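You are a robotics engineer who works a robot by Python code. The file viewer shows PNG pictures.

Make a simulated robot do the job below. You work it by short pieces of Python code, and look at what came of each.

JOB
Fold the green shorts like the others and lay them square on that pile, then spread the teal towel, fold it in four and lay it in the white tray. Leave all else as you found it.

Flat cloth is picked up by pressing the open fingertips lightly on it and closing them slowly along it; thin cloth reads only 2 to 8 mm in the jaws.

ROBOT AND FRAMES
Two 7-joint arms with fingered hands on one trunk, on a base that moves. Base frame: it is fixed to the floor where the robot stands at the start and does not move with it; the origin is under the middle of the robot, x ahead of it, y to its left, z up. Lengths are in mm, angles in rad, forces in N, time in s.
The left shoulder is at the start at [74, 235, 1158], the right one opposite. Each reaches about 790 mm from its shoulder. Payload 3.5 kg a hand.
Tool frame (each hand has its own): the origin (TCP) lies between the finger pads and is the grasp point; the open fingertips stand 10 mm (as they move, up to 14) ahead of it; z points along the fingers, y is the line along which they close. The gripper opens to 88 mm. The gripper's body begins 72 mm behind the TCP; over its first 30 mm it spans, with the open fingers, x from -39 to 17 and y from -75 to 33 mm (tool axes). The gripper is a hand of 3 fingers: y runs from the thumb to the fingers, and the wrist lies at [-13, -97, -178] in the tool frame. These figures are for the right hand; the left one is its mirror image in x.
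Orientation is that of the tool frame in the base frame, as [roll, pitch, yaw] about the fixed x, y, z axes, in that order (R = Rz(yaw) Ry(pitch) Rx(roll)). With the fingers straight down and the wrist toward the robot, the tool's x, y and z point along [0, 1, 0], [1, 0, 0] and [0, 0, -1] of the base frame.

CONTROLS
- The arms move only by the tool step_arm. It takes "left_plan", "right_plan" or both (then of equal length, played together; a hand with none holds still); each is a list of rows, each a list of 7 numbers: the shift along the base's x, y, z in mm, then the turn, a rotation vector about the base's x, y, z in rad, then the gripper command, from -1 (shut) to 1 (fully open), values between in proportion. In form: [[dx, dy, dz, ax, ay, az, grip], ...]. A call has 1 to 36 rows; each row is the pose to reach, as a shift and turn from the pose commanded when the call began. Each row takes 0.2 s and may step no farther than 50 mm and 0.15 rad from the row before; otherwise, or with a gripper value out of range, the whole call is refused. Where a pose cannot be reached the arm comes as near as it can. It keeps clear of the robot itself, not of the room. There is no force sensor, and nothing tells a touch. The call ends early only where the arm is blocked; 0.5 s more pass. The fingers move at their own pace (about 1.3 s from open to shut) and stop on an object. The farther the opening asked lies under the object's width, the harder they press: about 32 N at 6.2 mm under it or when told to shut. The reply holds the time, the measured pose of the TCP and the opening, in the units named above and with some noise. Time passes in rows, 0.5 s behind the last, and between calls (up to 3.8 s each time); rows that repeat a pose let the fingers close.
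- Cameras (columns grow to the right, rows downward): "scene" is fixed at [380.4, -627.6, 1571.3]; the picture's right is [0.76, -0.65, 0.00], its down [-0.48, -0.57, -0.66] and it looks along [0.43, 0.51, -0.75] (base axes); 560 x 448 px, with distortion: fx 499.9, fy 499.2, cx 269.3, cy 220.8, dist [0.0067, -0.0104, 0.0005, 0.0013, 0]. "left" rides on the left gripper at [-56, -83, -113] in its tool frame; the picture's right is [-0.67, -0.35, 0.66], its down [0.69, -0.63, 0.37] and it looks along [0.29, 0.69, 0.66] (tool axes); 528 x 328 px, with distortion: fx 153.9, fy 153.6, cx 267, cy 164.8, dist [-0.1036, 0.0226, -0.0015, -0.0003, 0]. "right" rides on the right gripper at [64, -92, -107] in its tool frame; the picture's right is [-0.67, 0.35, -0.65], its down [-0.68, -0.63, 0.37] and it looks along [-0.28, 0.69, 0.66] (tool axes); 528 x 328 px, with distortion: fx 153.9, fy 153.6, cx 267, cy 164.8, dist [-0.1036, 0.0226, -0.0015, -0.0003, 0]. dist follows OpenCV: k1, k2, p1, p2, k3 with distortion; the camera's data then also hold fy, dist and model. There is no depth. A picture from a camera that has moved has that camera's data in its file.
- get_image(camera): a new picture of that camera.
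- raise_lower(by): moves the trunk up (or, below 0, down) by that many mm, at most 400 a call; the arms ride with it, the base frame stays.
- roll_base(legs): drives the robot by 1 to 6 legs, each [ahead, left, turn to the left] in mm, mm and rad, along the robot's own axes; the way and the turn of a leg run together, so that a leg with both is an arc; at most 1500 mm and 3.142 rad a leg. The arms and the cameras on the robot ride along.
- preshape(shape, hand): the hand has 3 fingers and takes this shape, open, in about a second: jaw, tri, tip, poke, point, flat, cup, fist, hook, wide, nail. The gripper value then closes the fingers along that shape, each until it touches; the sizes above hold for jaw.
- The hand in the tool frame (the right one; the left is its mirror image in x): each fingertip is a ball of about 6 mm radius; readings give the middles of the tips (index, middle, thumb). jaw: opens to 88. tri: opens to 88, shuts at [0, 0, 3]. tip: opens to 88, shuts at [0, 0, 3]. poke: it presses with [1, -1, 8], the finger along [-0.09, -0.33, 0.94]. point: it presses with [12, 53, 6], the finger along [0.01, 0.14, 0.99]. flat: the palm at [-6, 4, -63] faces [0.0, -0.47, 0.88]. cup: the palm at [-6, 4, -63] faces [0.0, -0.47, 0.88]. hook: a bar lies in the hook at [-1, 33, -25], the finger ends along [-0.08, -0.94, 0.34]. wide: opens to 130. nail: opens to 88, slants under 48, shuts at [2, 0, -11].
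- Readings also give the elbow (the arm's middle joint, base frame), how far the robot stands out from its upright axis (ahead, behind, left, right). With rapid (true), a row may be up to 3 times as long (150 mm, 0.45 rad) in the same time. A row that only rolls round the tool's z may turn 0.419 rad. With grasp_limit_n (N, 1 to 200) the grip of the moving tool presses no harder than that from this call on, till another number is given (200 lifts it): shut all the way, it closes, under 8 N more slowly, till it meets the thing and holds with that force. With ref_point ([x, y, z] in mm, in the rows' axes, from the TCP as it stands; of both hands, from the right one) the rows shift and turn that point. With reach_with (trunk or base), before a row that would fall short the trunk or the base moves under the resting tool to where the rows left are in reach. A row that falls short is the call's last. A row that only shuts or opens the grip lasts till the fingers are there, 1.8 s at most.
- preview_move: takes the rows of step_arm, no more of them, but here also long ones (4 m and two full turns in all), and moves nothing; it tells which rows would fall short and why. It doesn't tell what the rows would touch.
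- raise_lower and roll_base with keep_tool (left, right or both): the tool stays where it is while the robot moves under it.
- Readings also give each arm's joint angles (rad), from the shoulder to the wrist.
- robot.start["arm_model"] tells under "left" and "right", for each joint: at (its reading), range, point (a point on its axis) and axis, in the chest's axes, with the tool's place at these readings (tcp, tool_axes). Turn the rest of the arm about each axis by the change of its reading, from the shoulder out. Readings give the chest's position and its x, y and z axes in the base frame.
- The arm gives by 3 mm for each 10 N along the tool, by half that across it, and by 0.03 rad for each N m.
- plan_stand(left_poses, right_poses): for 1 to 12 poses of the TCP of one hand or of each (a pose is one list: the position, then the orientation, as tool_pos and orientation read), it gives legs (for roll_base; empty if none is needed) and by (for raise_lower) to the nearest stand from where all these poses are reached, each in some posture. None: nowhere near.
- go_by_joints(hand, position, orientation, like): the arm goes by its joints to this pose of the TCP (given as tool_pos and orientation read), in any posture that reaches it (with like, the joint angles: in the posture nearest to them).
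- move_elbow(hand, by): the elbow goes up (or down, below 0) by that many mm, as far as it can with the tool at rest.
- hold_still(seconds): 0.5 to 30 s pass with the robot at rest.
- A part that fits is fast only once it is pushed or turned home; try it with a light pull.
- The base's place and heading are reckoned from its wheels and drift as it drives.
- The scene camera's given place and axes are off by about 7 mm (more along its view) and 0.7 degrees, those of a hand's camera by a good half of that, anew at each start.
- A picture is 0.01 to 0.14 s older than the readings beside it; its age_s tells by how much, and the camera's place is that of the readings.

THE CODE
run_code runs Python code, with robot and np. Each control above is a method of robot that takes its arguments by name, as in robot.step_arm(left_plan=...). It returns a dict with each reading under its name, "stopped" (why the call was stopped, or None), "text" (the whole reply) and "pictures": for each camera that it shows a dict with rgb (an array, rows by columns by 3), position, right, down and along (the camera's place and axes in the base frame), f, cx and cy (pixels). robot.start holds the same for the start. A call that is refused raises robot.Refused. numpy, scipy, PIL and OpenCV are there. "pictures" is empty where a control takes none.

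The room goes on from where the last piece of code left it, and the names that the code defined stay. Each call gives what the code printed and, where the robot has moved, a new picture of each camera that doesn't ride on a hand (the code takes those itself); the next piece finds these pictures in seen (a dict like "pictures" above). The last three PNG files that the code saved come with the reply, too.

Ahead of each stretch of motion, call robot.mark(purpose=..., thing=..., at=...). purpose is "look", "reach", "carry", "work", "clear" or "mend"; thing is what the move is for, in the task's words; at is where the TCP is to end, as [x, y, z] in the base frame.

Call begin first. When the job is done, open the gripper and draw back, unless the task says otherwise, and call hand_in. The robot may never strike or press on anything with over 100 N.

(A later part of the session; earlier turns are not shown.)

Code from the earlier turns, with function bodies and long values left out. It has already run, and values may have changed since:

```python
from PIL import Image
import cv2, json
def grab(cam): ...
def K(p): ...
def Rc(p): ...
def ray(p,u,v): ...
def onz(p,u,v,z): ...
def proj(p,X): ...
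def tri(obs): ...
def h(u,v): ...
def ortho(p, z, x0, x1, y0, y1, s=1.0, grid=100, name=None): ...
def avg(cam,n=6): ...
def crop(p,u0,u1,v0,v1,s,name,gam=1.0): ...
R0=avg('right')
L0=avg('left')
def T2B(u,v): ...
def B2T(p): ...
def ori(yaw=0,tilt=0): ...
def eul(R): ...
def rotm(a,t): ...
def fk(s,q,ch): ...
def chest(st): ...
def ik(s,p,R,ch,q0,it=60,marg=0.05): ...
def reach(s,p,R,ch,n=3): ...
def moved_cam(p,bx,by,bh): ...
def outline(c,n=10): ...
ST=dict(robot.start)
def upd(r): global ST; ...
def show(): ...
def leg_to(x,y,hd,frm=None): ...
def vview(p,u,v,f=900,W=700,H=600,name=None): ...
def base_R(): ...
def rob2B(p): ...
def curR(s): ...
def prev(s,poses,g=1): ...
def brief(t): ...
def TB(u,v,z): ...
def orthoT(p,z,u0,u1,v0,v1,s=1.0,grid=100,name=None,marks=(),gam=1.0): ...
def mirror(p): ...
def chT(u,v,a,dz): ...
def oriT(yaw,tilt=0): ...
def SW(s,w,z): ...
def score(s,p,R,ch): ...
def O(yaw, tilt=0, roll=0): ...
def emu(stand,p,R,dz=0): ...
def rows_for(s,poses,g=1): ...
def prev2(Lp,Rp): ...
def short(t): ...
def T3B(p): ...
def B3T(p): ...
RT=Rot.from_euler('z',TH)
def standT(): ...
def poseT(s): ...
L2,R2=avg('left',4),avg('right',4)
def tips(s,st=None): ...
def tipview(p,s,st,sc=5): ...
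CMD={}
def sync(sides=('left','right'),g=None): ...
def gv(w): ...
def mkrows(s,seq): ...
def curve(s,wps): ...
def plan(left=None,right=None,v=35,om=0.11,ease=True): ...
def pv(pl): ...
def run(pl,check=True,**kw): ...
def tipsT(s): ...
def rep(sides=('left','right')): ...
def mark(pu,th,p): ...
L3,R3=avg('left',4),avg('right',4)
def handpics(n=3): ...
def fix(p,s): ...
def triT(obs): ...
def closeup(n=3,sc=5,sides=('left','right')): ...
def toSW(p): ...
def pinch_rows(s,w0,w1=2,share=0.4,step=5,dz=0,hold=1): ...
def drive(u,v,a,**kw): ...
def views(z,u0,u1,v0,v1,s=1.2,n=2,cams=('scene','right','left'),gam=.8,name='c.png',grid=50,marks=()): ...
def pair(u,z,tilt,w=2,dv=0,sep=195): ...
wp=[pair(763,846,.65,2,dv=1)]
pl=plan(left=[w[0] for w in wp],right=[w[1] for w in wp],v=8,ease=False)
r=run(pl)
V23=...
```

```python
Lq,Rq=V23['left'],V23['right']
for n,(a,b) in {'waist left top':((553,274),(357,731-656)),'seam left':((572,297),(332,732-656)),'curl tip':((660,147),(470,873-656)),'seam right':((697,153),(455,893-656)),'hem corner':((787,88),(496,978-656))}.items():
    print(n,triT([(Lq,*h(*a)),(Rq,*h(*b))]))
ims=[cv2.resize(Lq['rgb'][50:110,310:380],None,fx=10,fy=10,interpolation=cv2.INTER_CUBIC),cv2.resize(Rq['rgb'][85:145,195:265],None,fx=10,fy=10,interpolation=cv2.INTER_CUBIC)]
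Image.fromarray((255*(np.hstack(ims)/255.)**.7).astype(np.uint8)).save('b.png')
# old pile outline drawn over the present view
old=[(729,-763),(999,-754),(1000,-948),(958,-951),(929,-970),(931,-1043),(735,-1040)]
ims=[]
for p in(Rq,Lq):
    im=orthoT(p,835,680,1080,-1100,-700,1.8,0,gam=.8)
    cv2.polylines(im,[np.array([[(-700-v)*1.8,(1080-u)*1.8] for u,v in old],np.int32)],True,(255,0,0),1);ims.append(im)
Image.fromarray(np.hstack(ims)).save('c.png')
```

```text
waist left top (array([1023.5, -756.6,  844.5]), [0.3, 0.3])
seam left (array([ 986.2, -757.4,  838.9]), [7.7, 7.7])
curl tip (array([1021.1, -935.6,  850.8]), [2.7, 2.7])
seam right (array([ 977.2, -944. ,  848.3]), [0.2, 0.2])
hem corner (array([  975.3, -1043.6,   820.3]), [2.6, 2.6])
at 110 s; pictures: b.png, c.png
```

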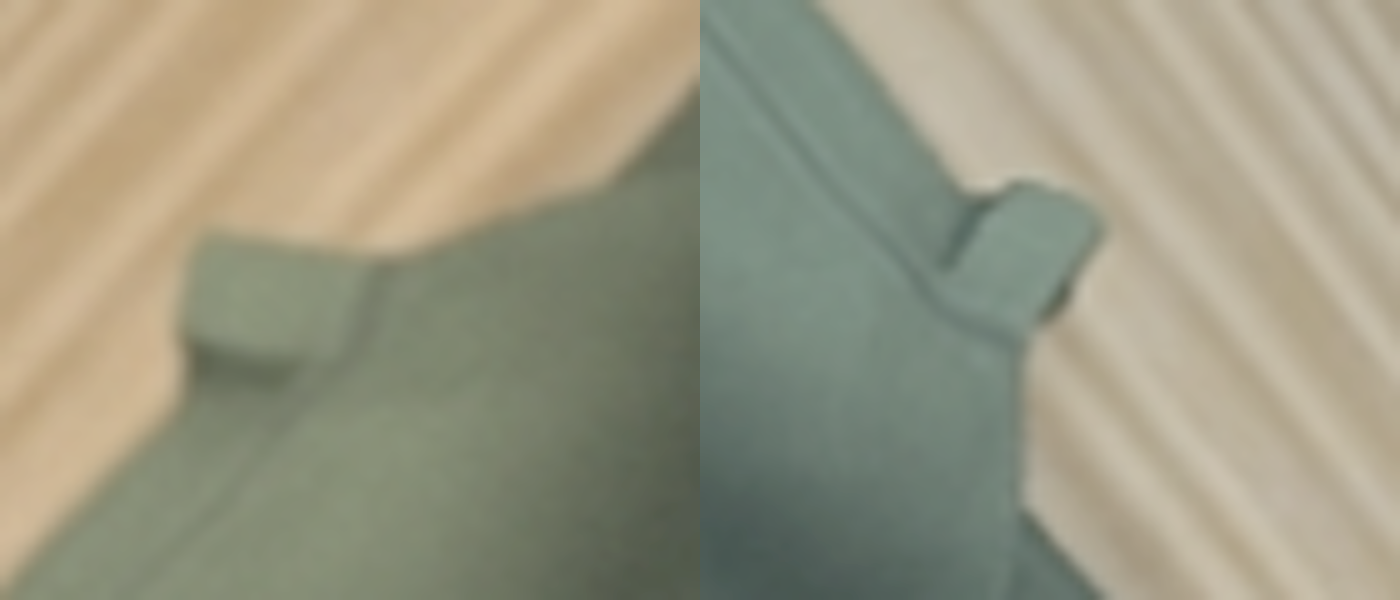

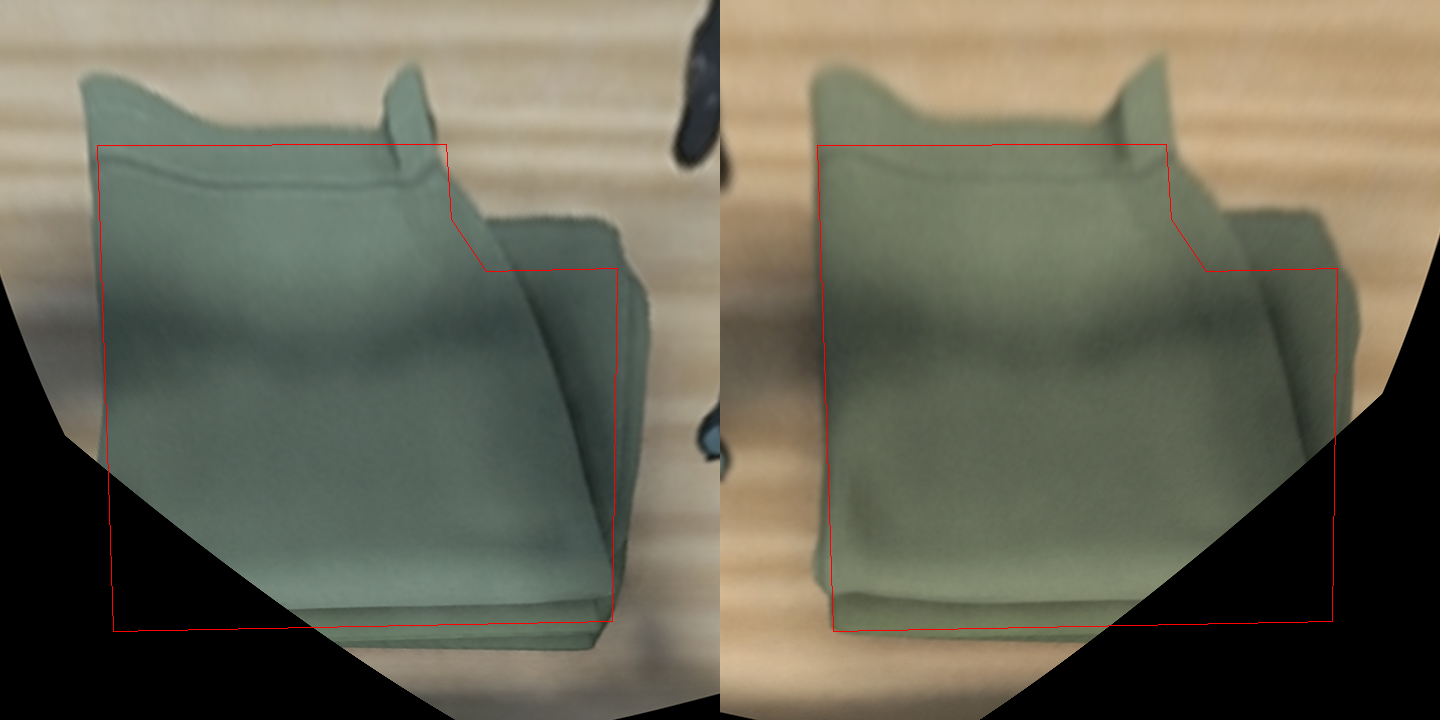

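```python
S1=avg('scene',10)
print('wall',[B3T(onz(S1,u,v,0)).round() for u,v in[(0,344),(80,312),(150,285)]])
print('tray top',[B3T(onz(S1,*h(u,v),847)).round() for u,v in[(600,178),(787,120),(991,274),(778,357)]])
print('tray bottom',[B3T(onz(S1,*h(u,v),801)).round() for u,v in[(600,208),(983,303),(775,388),(787,152)]])
a=orthoT(S1,815,660,980,80,480,2.5,50,gam=.9);b=orthoT(L2,815,660,980,80,480,2.5,50)
Image.fromarray(np.hstack([a,b])).save('c.png')
crop(S1,160,300,125,220,8,'a.png')
ims=[cv2.resize(L3['rgb'][0:80,265:425],None,fx=5,fy=5,interpolation=cv2.INTER_CUBIC),cv2.resize(R0['rgb'][0:80,130:290],None,fx=5,fy=5,interpolation=cv2.INTER_CUBIC)]
ims2=[cv2.resize(L2['rgb'][95:175,220:380],None,fx=5,fy=5,interpolation=cv2.INTER_CUBIC),cv2.resize(L0['rgb'][88:168,220:380],None,fx=5,fy=5,interpolation=cv2.INTER_CUBIC)]
Image.fromarray(np.vstack([np.hstack(ims),np.hstack(ims2)])).save('b.png')
```

```text
wall [array([ 61., 630.,  -0.]), array([336., 632.,   0.]), array([598., 630.,   0.])]
tray top [array([1076.,  408.,  847.]), array([1367.,  412.,  847.]), array([1377.,   40.,  847.]), array([1081.,   38.,  847.])]
tray bottom [array([1078.,  408.,  801.]), array([1385.,   40.,  801.]), array([1085.,   36.,  801.]), array([1372.,  404.,  801.])]
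at 110 s; pictures: c.png, a.png, b.png
```

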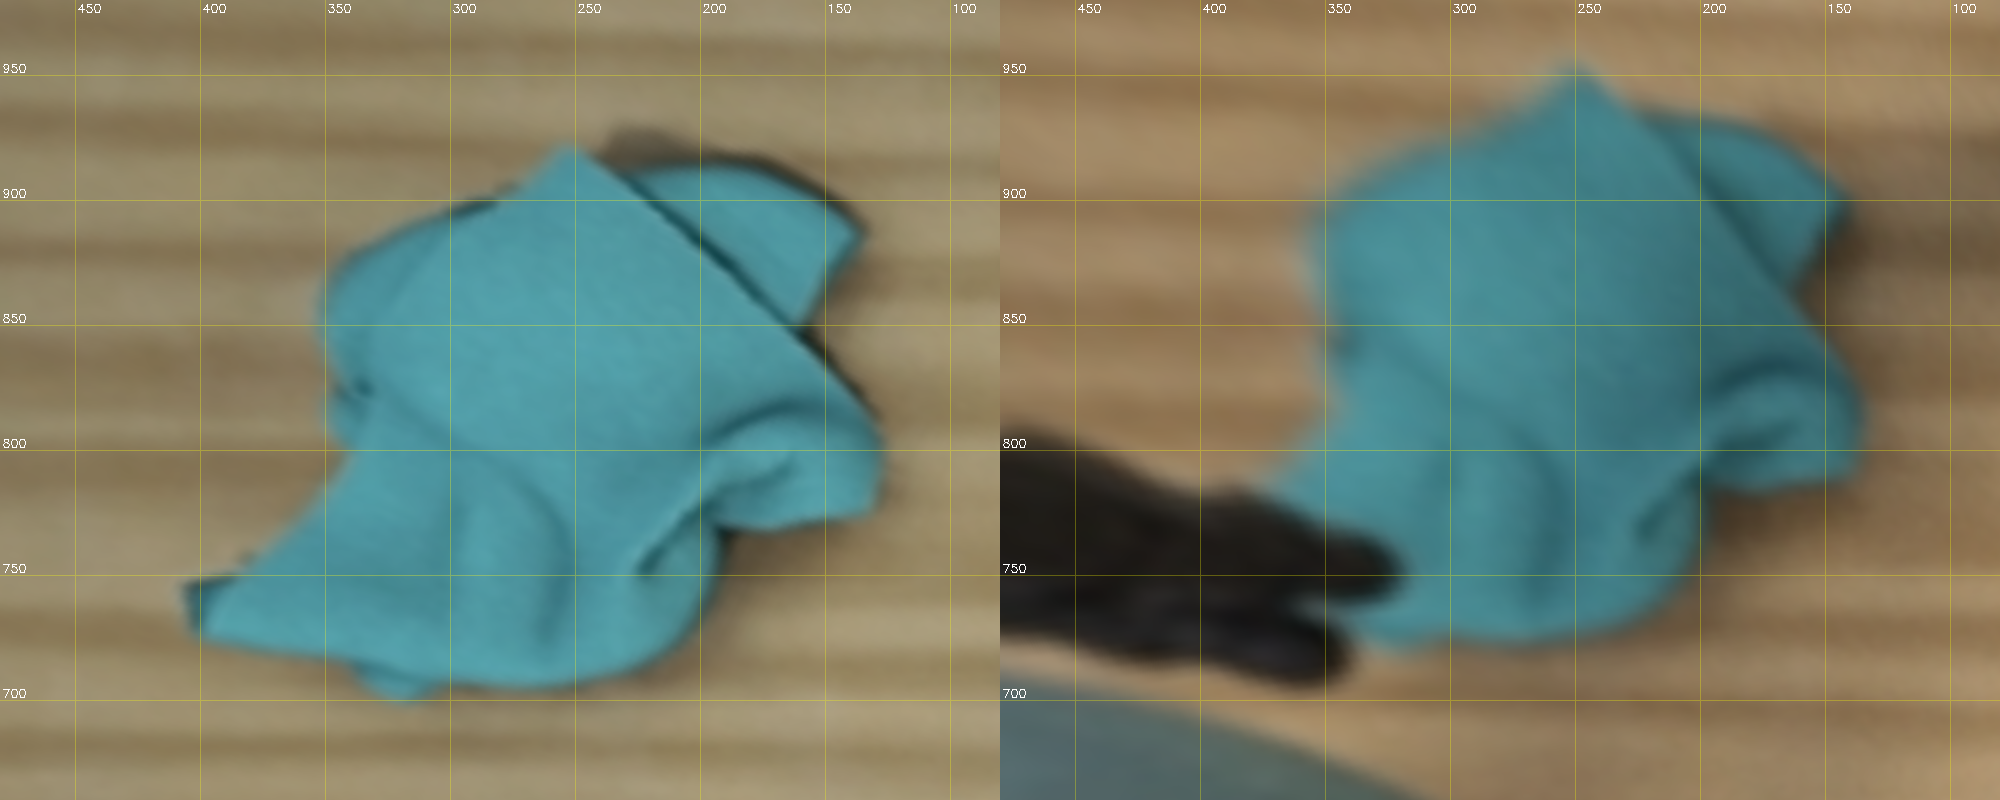

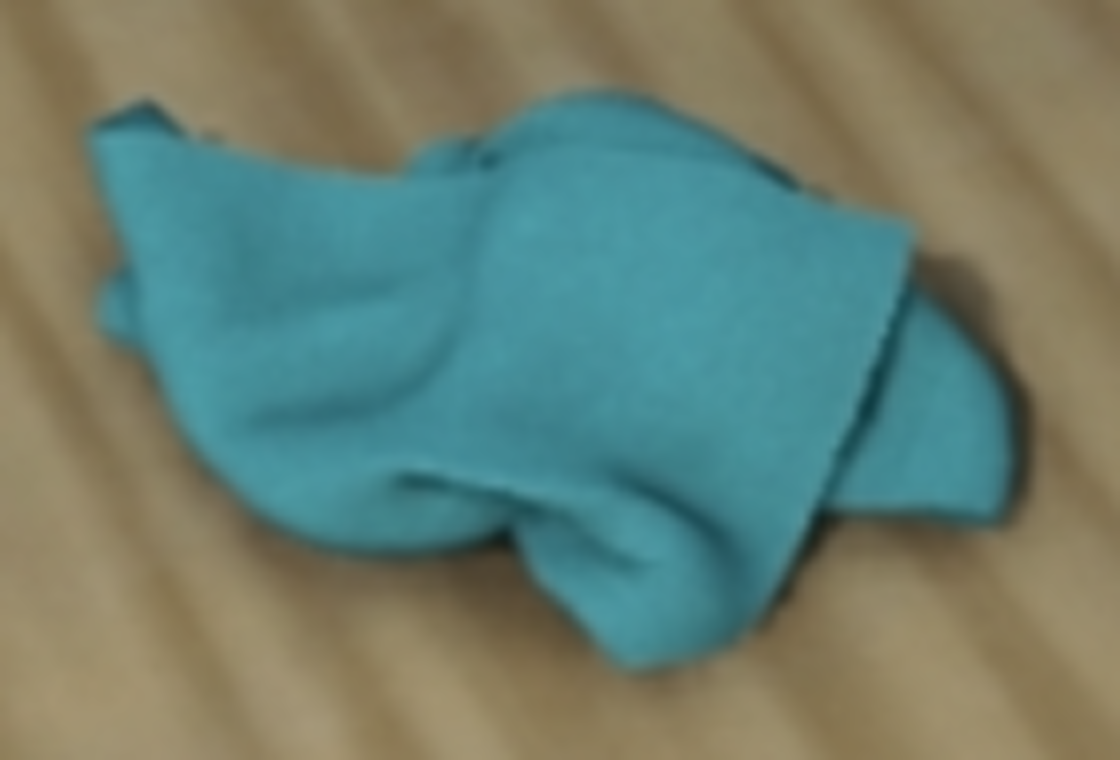

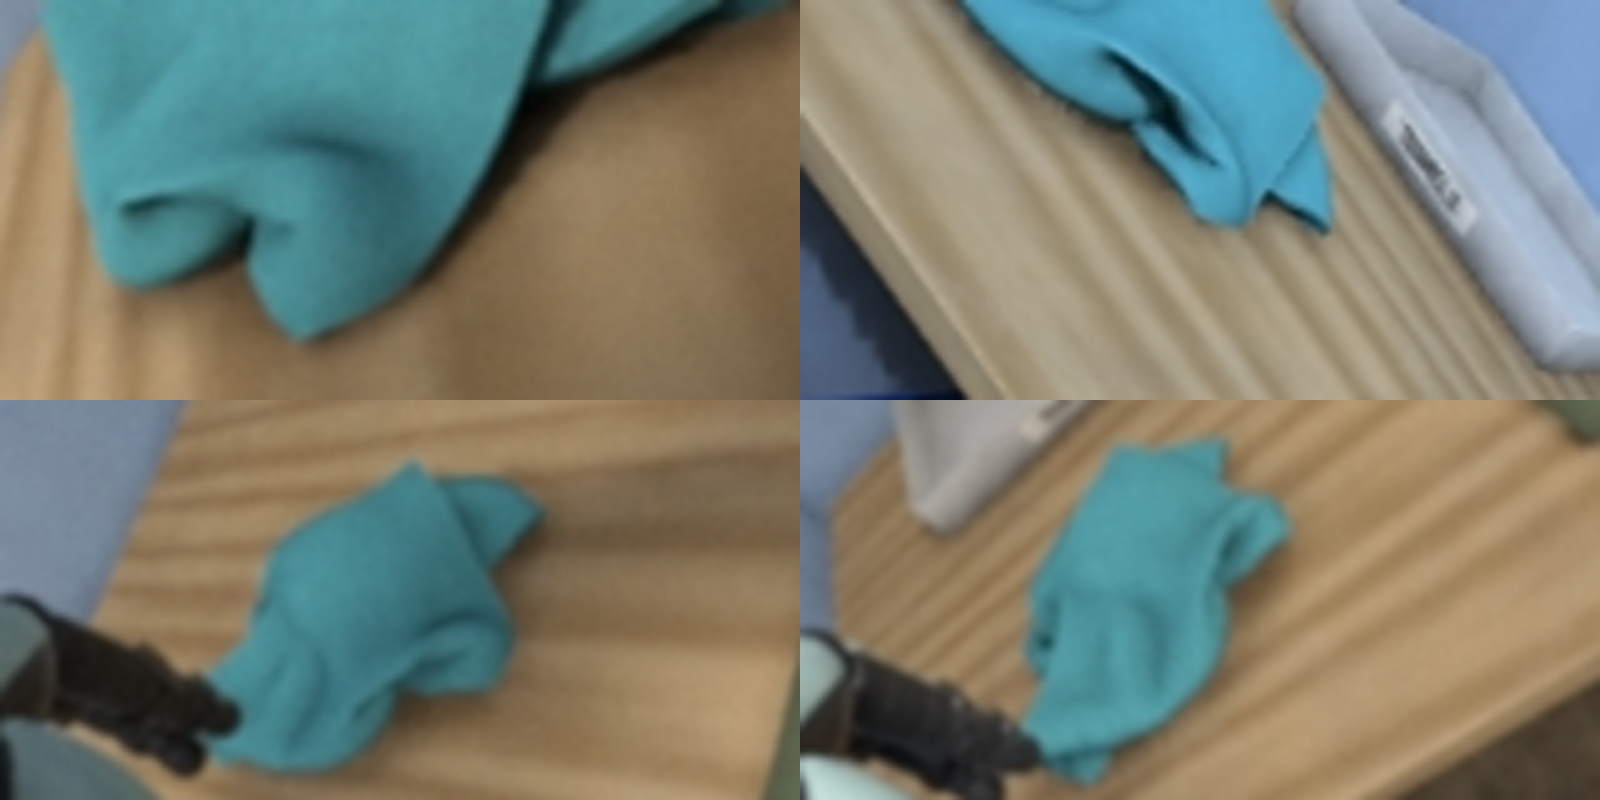

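```python
print('corner A',triT([(S1,274,153.4),(L2,302.5,107.5),(fix(R2,'right'),*h(429,33))]))
mark('reach','teal towel',[850,-30,957])
r=drive(365,20,.18)
V24=views(825,660,1000,60,460,1.5,n=4)
```

```text
corner A (array([910.1, 211.2, 853. ]), [8.7, 5.0, 4.0])
stand [3.6070e+02 2.3243e+01 1.8100e-01] t 114.1
at 114 s; pictures: scene, c.png, hands.png
```

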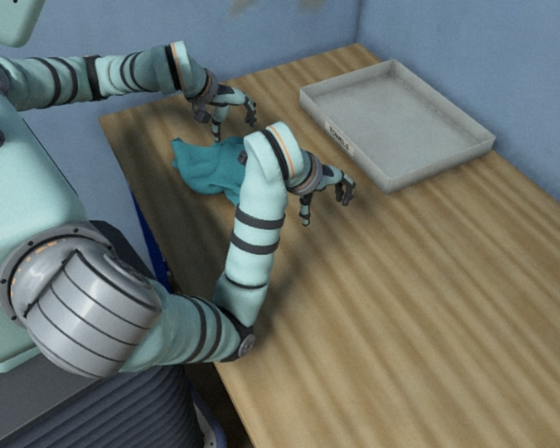

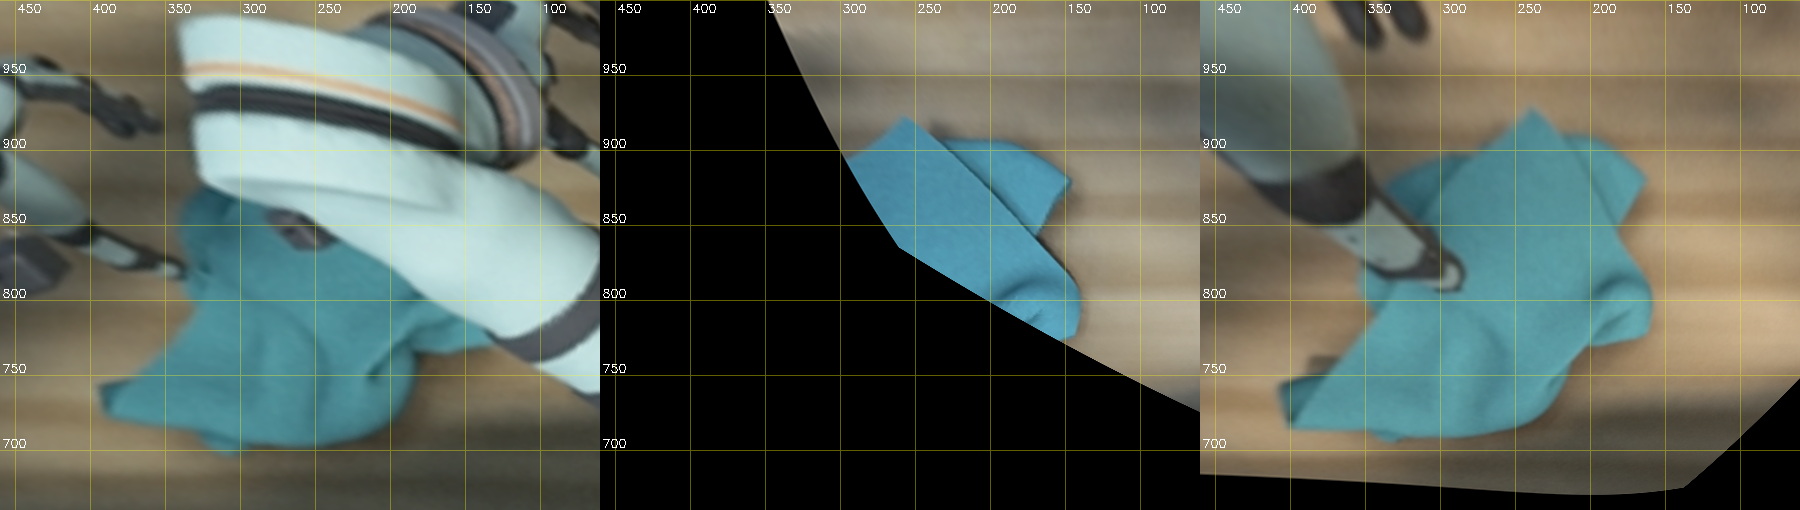

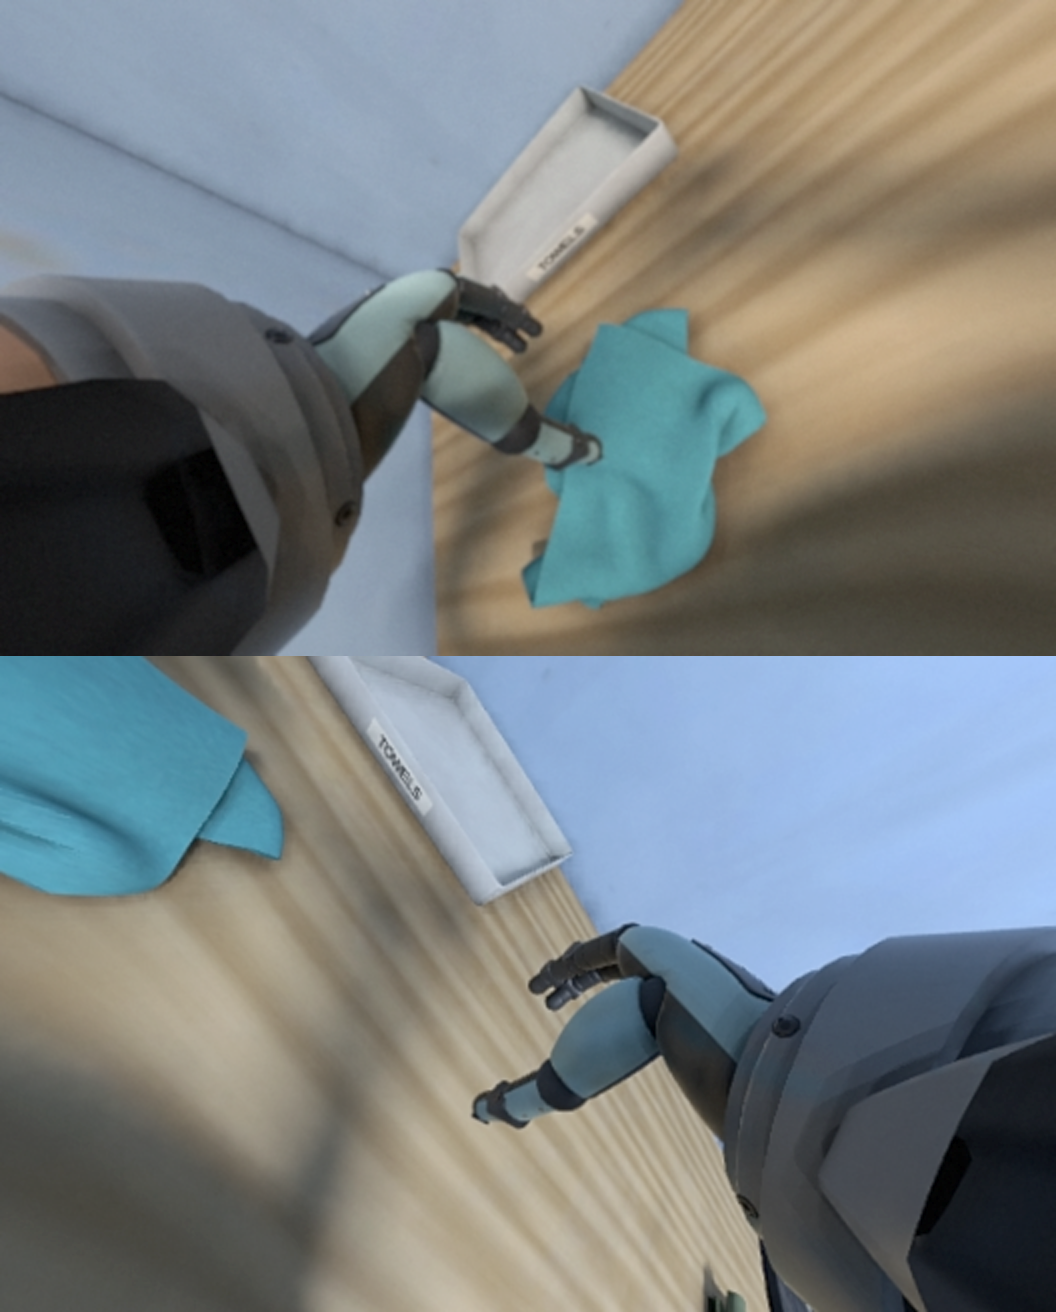

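```python
Lq,Rq=V24['left'],V24['right']
print('A',triT([(Lq,*h(598,324)),(Rq,*h(246,735-656))]))
print('lobe',triT([(Lq,*h(687,309)),(Rq,*h(281,859-656))]))
print('tray near right bottom',triT([(Lq,*h(676,153)),(Rq,*h(483,905-656))]))
print('tray near right top',triT([(Lq,*h(661,122)),(Rq,*h(502,890-656))]))
print('tray far right top',triT([(Lq,*h(583,86)),(Rq,*h(572,853-656))]))
print('tray far left top',triT([(Lq,*h(459,233)),(Rq,*h(467,684-656))]))
a=cv2.resize(Lq['rgb'][140:315,245:400],None,fx=5,fy=5,interpolation=cv2.INTER_CUBIC)
b=cv2.resize(Rq['rgb'][0:175,0:160],None,fx=5,fy=5,interpolation=cv2.INTER_CUBIC)
Image.fromarray(np.hstack([a,b])).save('b.png')
Sx=V24['scene'];im=cv2.resize(Sx['rgb'],None,fx=2,fy=2,interpolation=cv2.INTER_CUBIC)
for s in('left','right'):
    for u,v in proj(Sx,tips(s)):cv2.circle(im,(int(2*u+1),int(2*v+1)),3,(255,0,0),-1)
Image.fromarray(im[100:520,340:800]).resize((920,840)).save('a.png')
```

```text
A (array([904.4, 229.5, 850. ]), [1.9, 1.9])
lobe (array([898.8, 162.9, 795.3]), [1.2, 1.2])
tray near right bottom (array([1117.9,   51.5,  780. ]), [0.1, 0.1])
tray near right top (array([1104.7,   50.7,  834.2]), [3.2, 3.2])
tray far right top (array([1381.7,   57.6,  841.8]), [0.8, 0.8])
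tray far left top (array([1424.3,  459.8,  825.2]), [1.8, 1.8])
at 114 s; pictures: b.png, a.png
```

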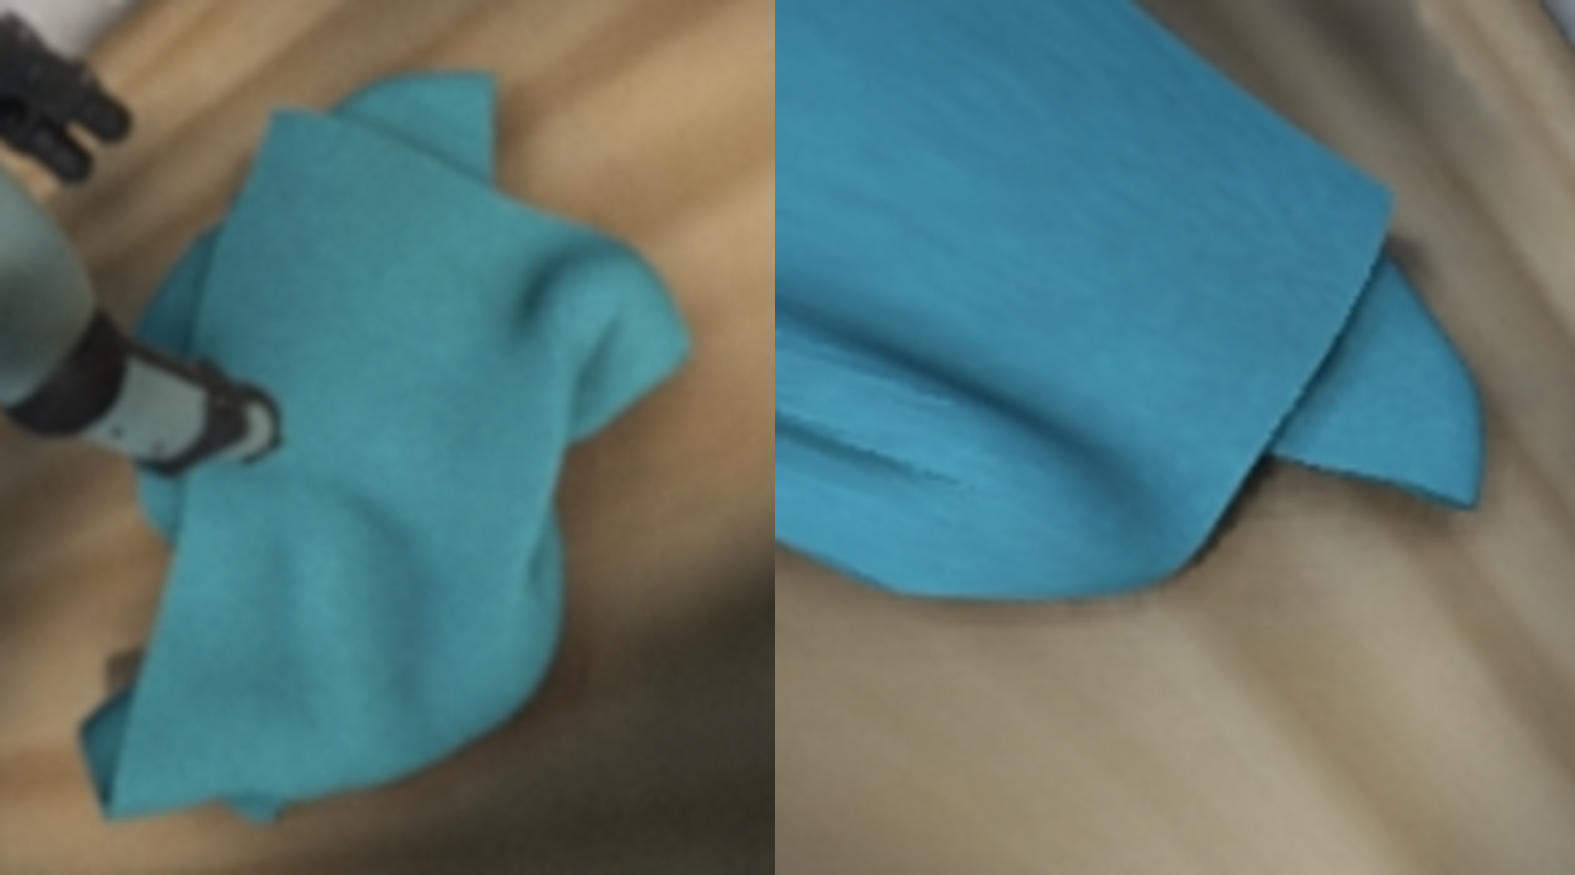

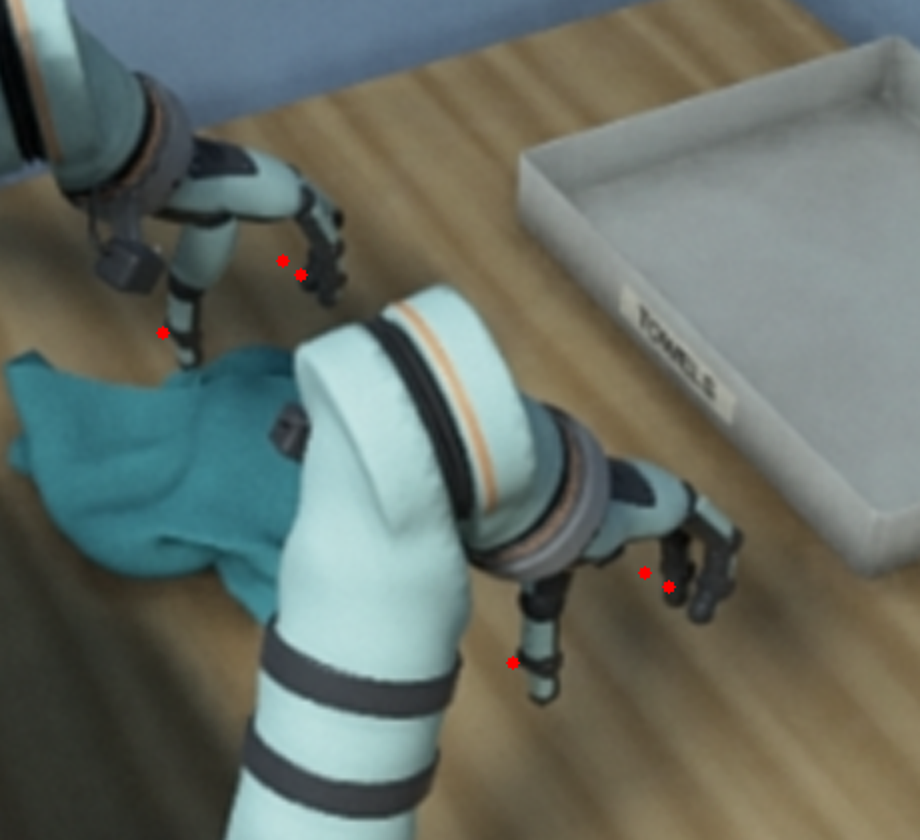

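```python
from scipy.optimize import least_squares
SOFF=np.zeros(3)
def fix(p,s):
    q=dict(p)
    if s=='right': q['position']=p['position']+3.3*p['right']+0.6*p['down']
    if s=='scene': q['position']=p['position']+SOFF
    return q
obs=np.array([(189,357),(330,292),(543,690),(702,607),(675,593)],float);obs=(obs/2+[340,100])/2-.5
tl,tr=tips('left'),tips('right');X=np.array([tl[2],tl[0],tr[2],tr[1],tr[0]])
f=lambda d:(proj({**Sx,'position':Sx['position']+[d[0],d[1],0]},X)-obs).ravel()
sol=least_squares(f,[0,0]);SOFF=np.r_[sol.x,0];print(SOFF,B3T(SOFF),sol.fun.round(1))
print('A with scene',triT([(Lq,*h(598,324)),(Rq,*h(246,79)),(fix(S1,'scene'),274,153.4)]))
pl=plan(left=[([870,238,935],O(.1,-.3,0),60),([897,229,888],O(0.05,-.65,0),52)],right=[([900,20,935],O(.55,.35,0),66),([935,75,880],O(.95,.7,0),66)],v=35,om=.12)
print(pv(pl))
```

```text
[-0.8919193  18.73306393  0.        ] [-5.13914937 18.03641727  0.        ] [-0.3 -1.4 -1.2  0.1  0.6 -0.6  0.   0.9  0.6  0.5]
A with scene (array([897.7, 225.9, 856. ]), [3.4, 3.1, 3.6])
every row is in reach
at 114 s; pictures: scene
```

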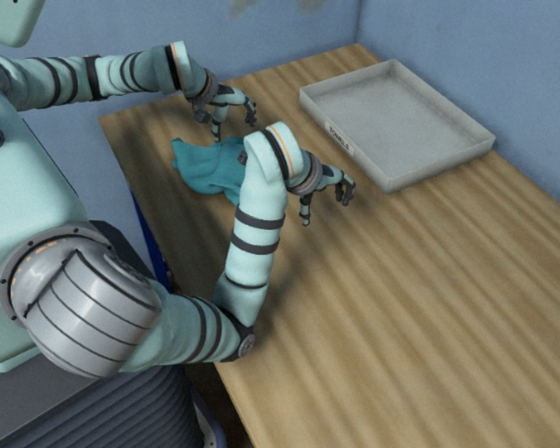

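```python
def elbows(pl):
    ch=chest(ST);out={}
    for s,seq in pl.items():
        q=np.array(ST[s+'_joint angles']);E=[]
        for p,R,w in seq:
            q,e,ps=ik(s,T3B(p),(RT*R).as_matrix(),ch,q,30,0.0);E.append(np.r_[B3T(ps[3]),B3T(ps[5])[2],e])
        E=np.array(E);i=E[:,2].argmin();out[s]=dict(low=E[i].round(),last=E[-1].round(),vmax=E[:,1].max().round(),q=q.round(2))
    return out
print(elbows(pl),ST['right_joint angles'],ST['left_joint angles'])
```

```text
{'left': {'low': array([ 592.,  445., 1008., 1133.,    0.]), 'last': array([ 663.,  347., 1045., 1088.,    0.]), 'vmax': np.float64(445.0), 'q': array([ 1.26,  0.37, -0.63,  1.01,  1.7 , -2.24,  1.31])}, 'right': {'low': array([ 626., -165.,  889., 1126.,    0.]), 'last': array([ 647., -300.,  924.,  954.,    0.]), 'vmax': np.float64(-165.0), 'q': array([ 0.61,  0.58, -0.57,  1.71,  0.94, -0.47,  0.04])}} [0.63, -0.03, -0.12, 2.239, 0.948, -2.758, 1.307] [0.979, 0.698, -0.695, 2.218, 1.45, -2.405, 2.042]
at 114 s; pictures: none, as the robot has not moved
```

```python
mark('reach','teal towel',[897,229,888])
r=run(pl)
def allpics(n=2,marks=()):
    ps={c:fix(avg(c,n),c) for c in('scene','left','right')};ims={}
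    for c,p in ps.items():
        im=cv2.resize(p['rgb'],None,fx=2,fy=2,interpolation=cv2.INTER_CUBIC)
        for m in marks:
            u,v=proj(p,T3B(m))[0];cv2.circle(im,(int(2*u+1),int(2*v+1)),2,(255,0,0),-1)
        ims[c]=im
    Image.fromarray(ims['scene']).save('scene2.png');Image.fromarray(np.vstack([ims['left'],ims['right']])).save('hands.png')
    return ps
V25=allpics(4,[[901,228,853]]+list(tipsT('left')))
```

```text
left t 117.3 pos [897.  227.9 888.4] err [-0.  -1.1  0.4] rot 0.003 w 51.8 tipz [867.7 866.3 904.9] elbow [ 660.  351. 1046.]
right t 117.3 pos [935.4  72.  879.7] err [ 0.4 -3.  -0.3] rot 0.004 w 66.9 tipz [901.  901.8 851.8] elbow [ 644. -302.  920.]
at 117 s; pictures: scene, scene2.png, hands.png
```

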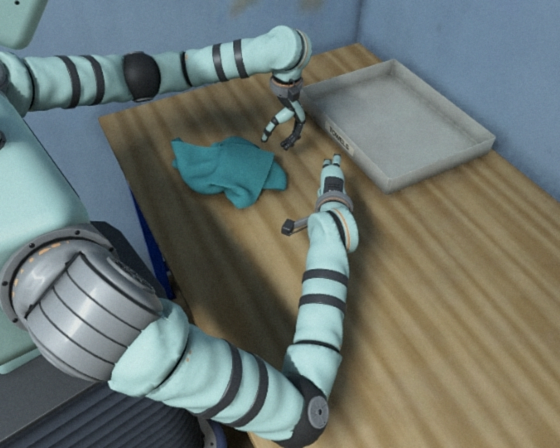

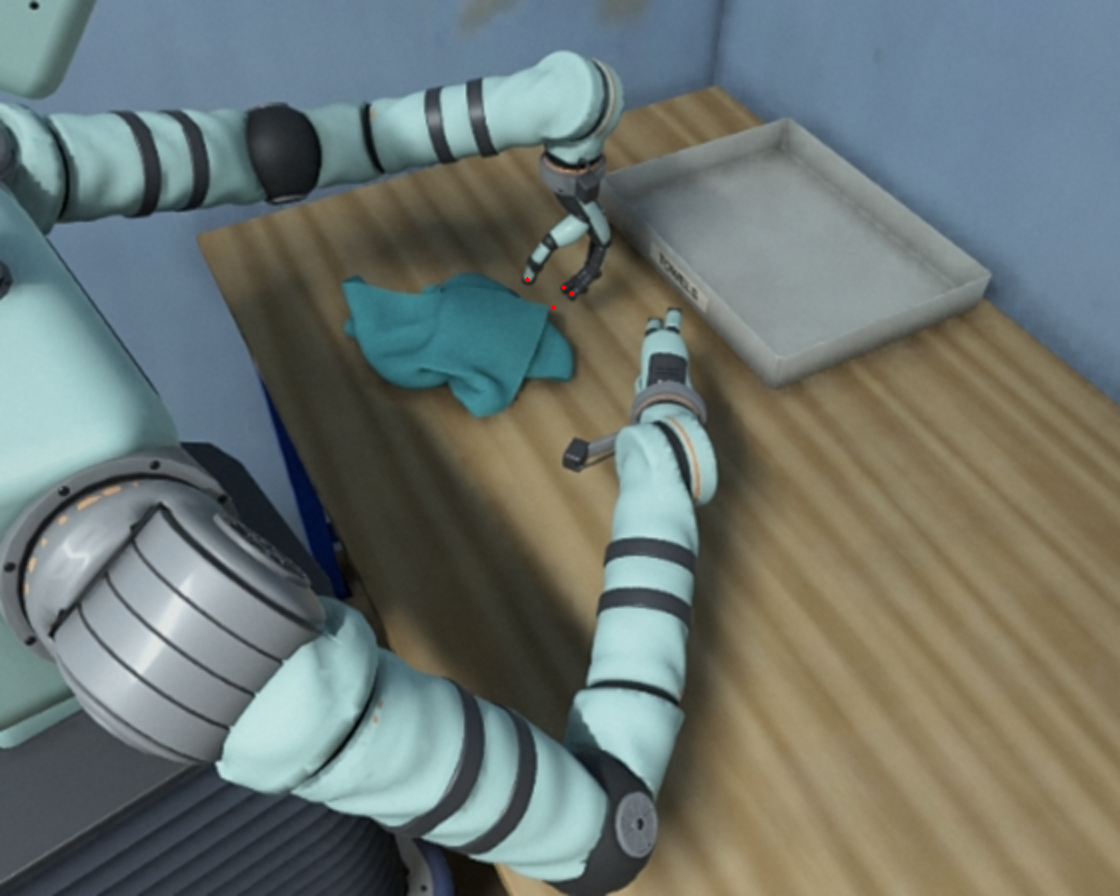

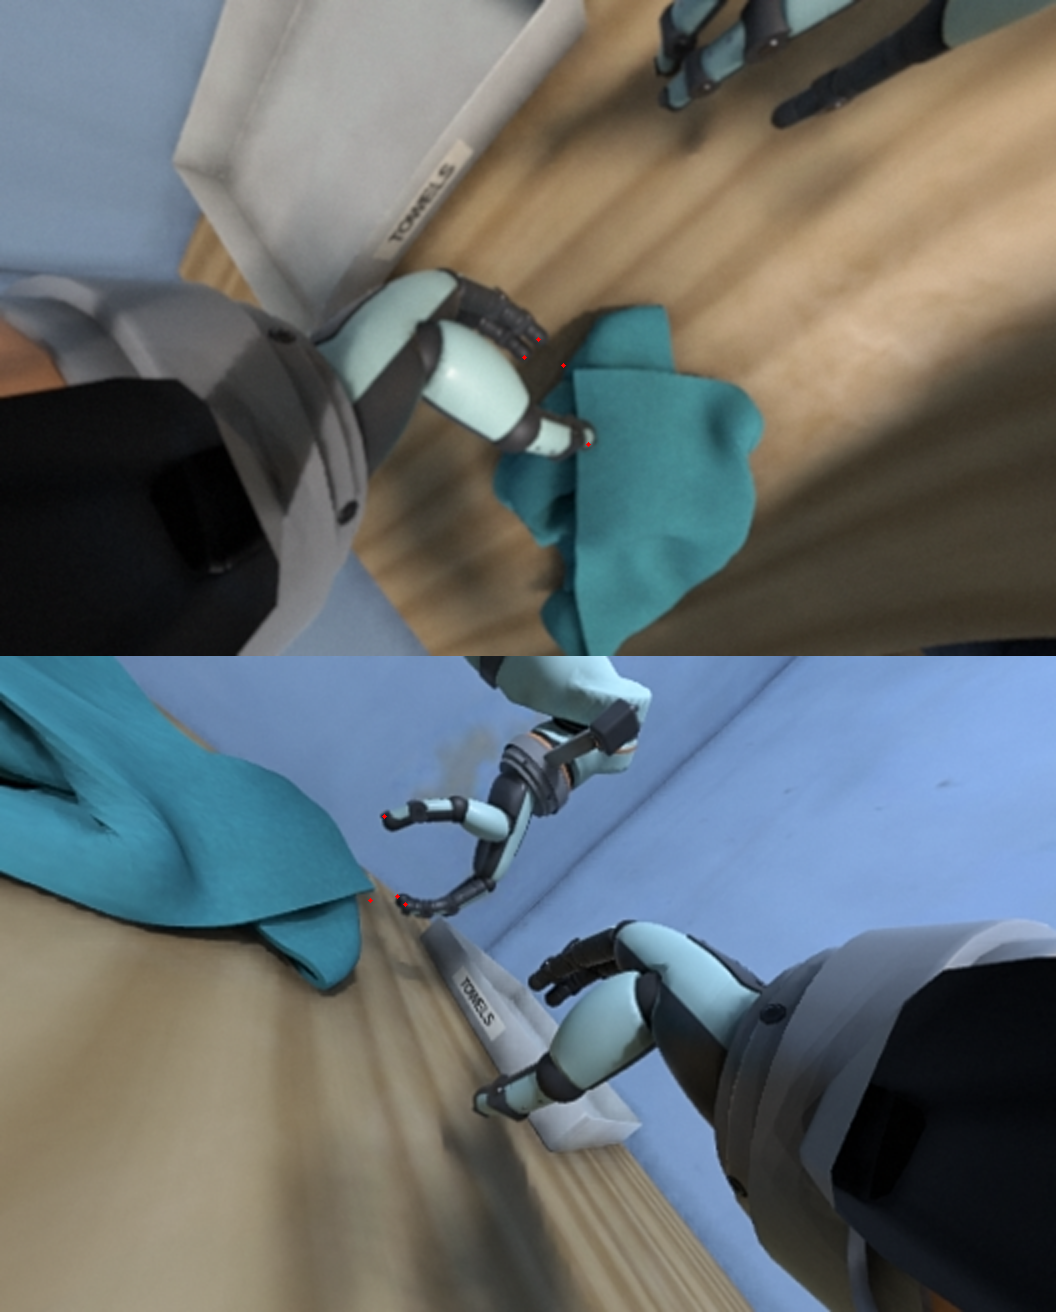

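```python
Lq,Rq,Sq=V25['left'],V25['right'],V25['scene']
print(triT([(Lq,*h(574,369)),(Rq,*h(373,888-656))]),triT([(Lq,*h(574,369)),(Rq,*h(373,888-656)),(Sq,*h(548,306))]))
a=vview(Rq,178,118,1300,900,600);Image.fromarray(a).save('a.png')
```

```text
(array([894.9, 221.8, 863. ]), [0.6, 0.6]) (array([893.8, 222.2, 862.1]), [1.7, 1.1, 2.4])
at 117 s; pictures: a.png
```

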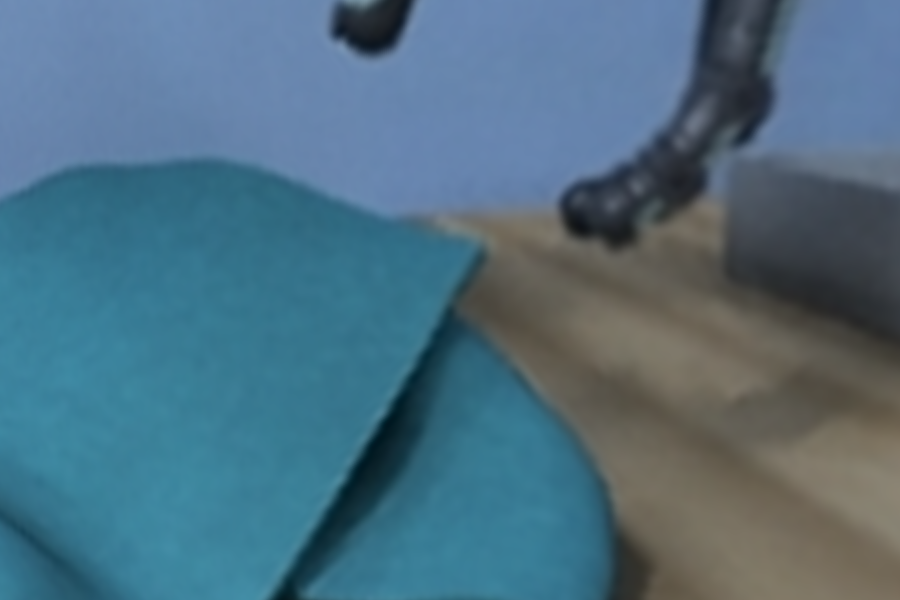

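```python
RL=O(0.03,-.65,0)
seq=[(np.array(p,float),RL,w) for p,w in[([892,226,881],52),([886,224,875],52),([884,223.5,872],41),([882,223.5,868.6],30),([880,223.5,866.5],22),([877.5,223.5,865.3],14),([876,223.5,865],7),([875,223.5,865],1),([875,223.5,865],1)]]
mark('reach','teal towel',[875,223,865])
r=run({'left':seq},grasp_limit_n=12)
print(ST['left_fingertips'])
V26={c:fix(avg(c,2),c) for c in('left','right')}
a=vview(V26['right'],178,118,1300,800,600);b=cv2.resize(V26['left']['rgb'][130:250,225:345],None,fx=5,fy=5,interpolation=cv2.INTER_CUBIC);Image.fromarray(np.hstack([a,b])).save('a.png')
```

```text
left t 119.6 pos [874.6 222.8 865.8] err [-0.4 -0.7  0.8] rot 0.001 w 0.0 tipz [859.5 859.6 868.8] elbow [ 647.  360. 1021.]
[[-4.5, 5.2, 3.9], [8.3, 2.9, 5.6], [0.4, -10.7, 4.4]]
at 122 s; pictures: scene, a.png
```

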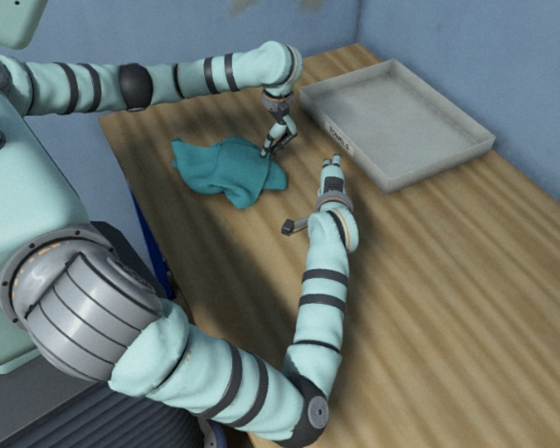

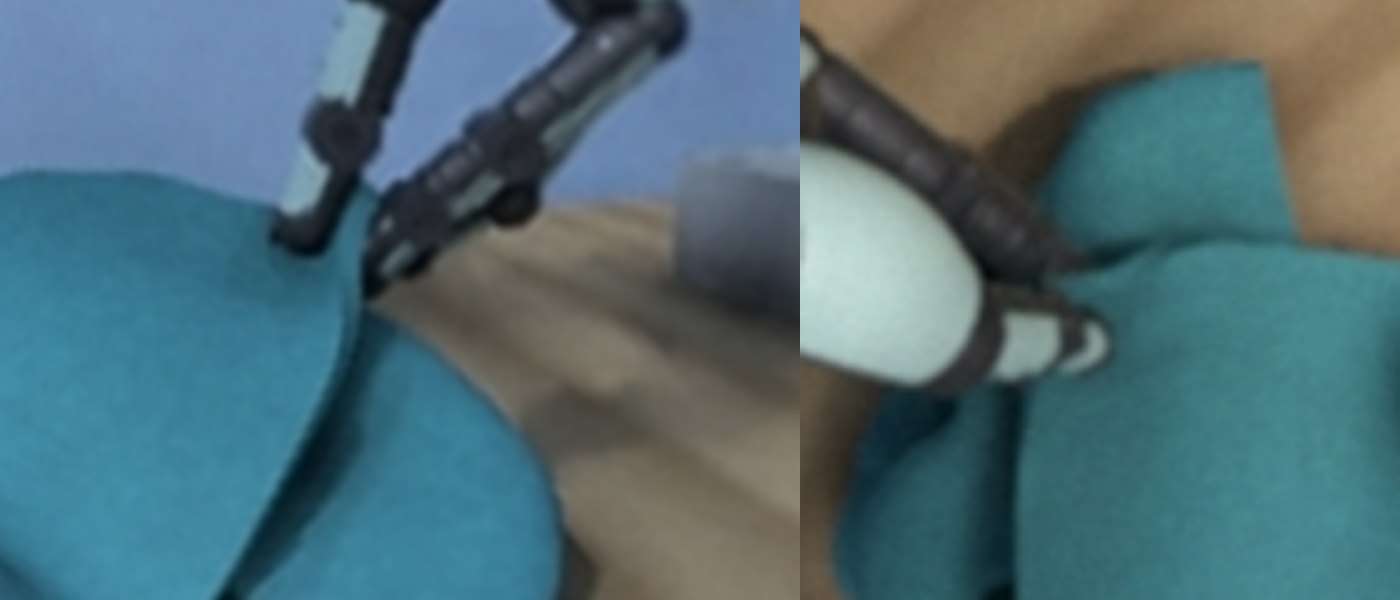

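```python
mark('work','teal towel',[850,222,985])
pl=plan(left=[([871,223,890],O(0.03,-.58,0),1),([850,222,985],O(0.0,-.2,0),1)],v=20,om=.07)
r=run(pl);print(ST['left_fingertips'])
V27=allpics(1)
```

```text
left t 124.7 pos [849.5 221.1 985.8] err [-0.5 -0.9  0.8] rot 0.004 w 0.0 tipz [980.5 981.1 982.9] elbow [ 624.  427. 1045.]
[[-3.6, 3.8, 4.6], [9.9, 1.5, 4.5], [0.0, -7.3, 4.4]]
at 126 s; pictures: scene, scene2.png, hands.png
```

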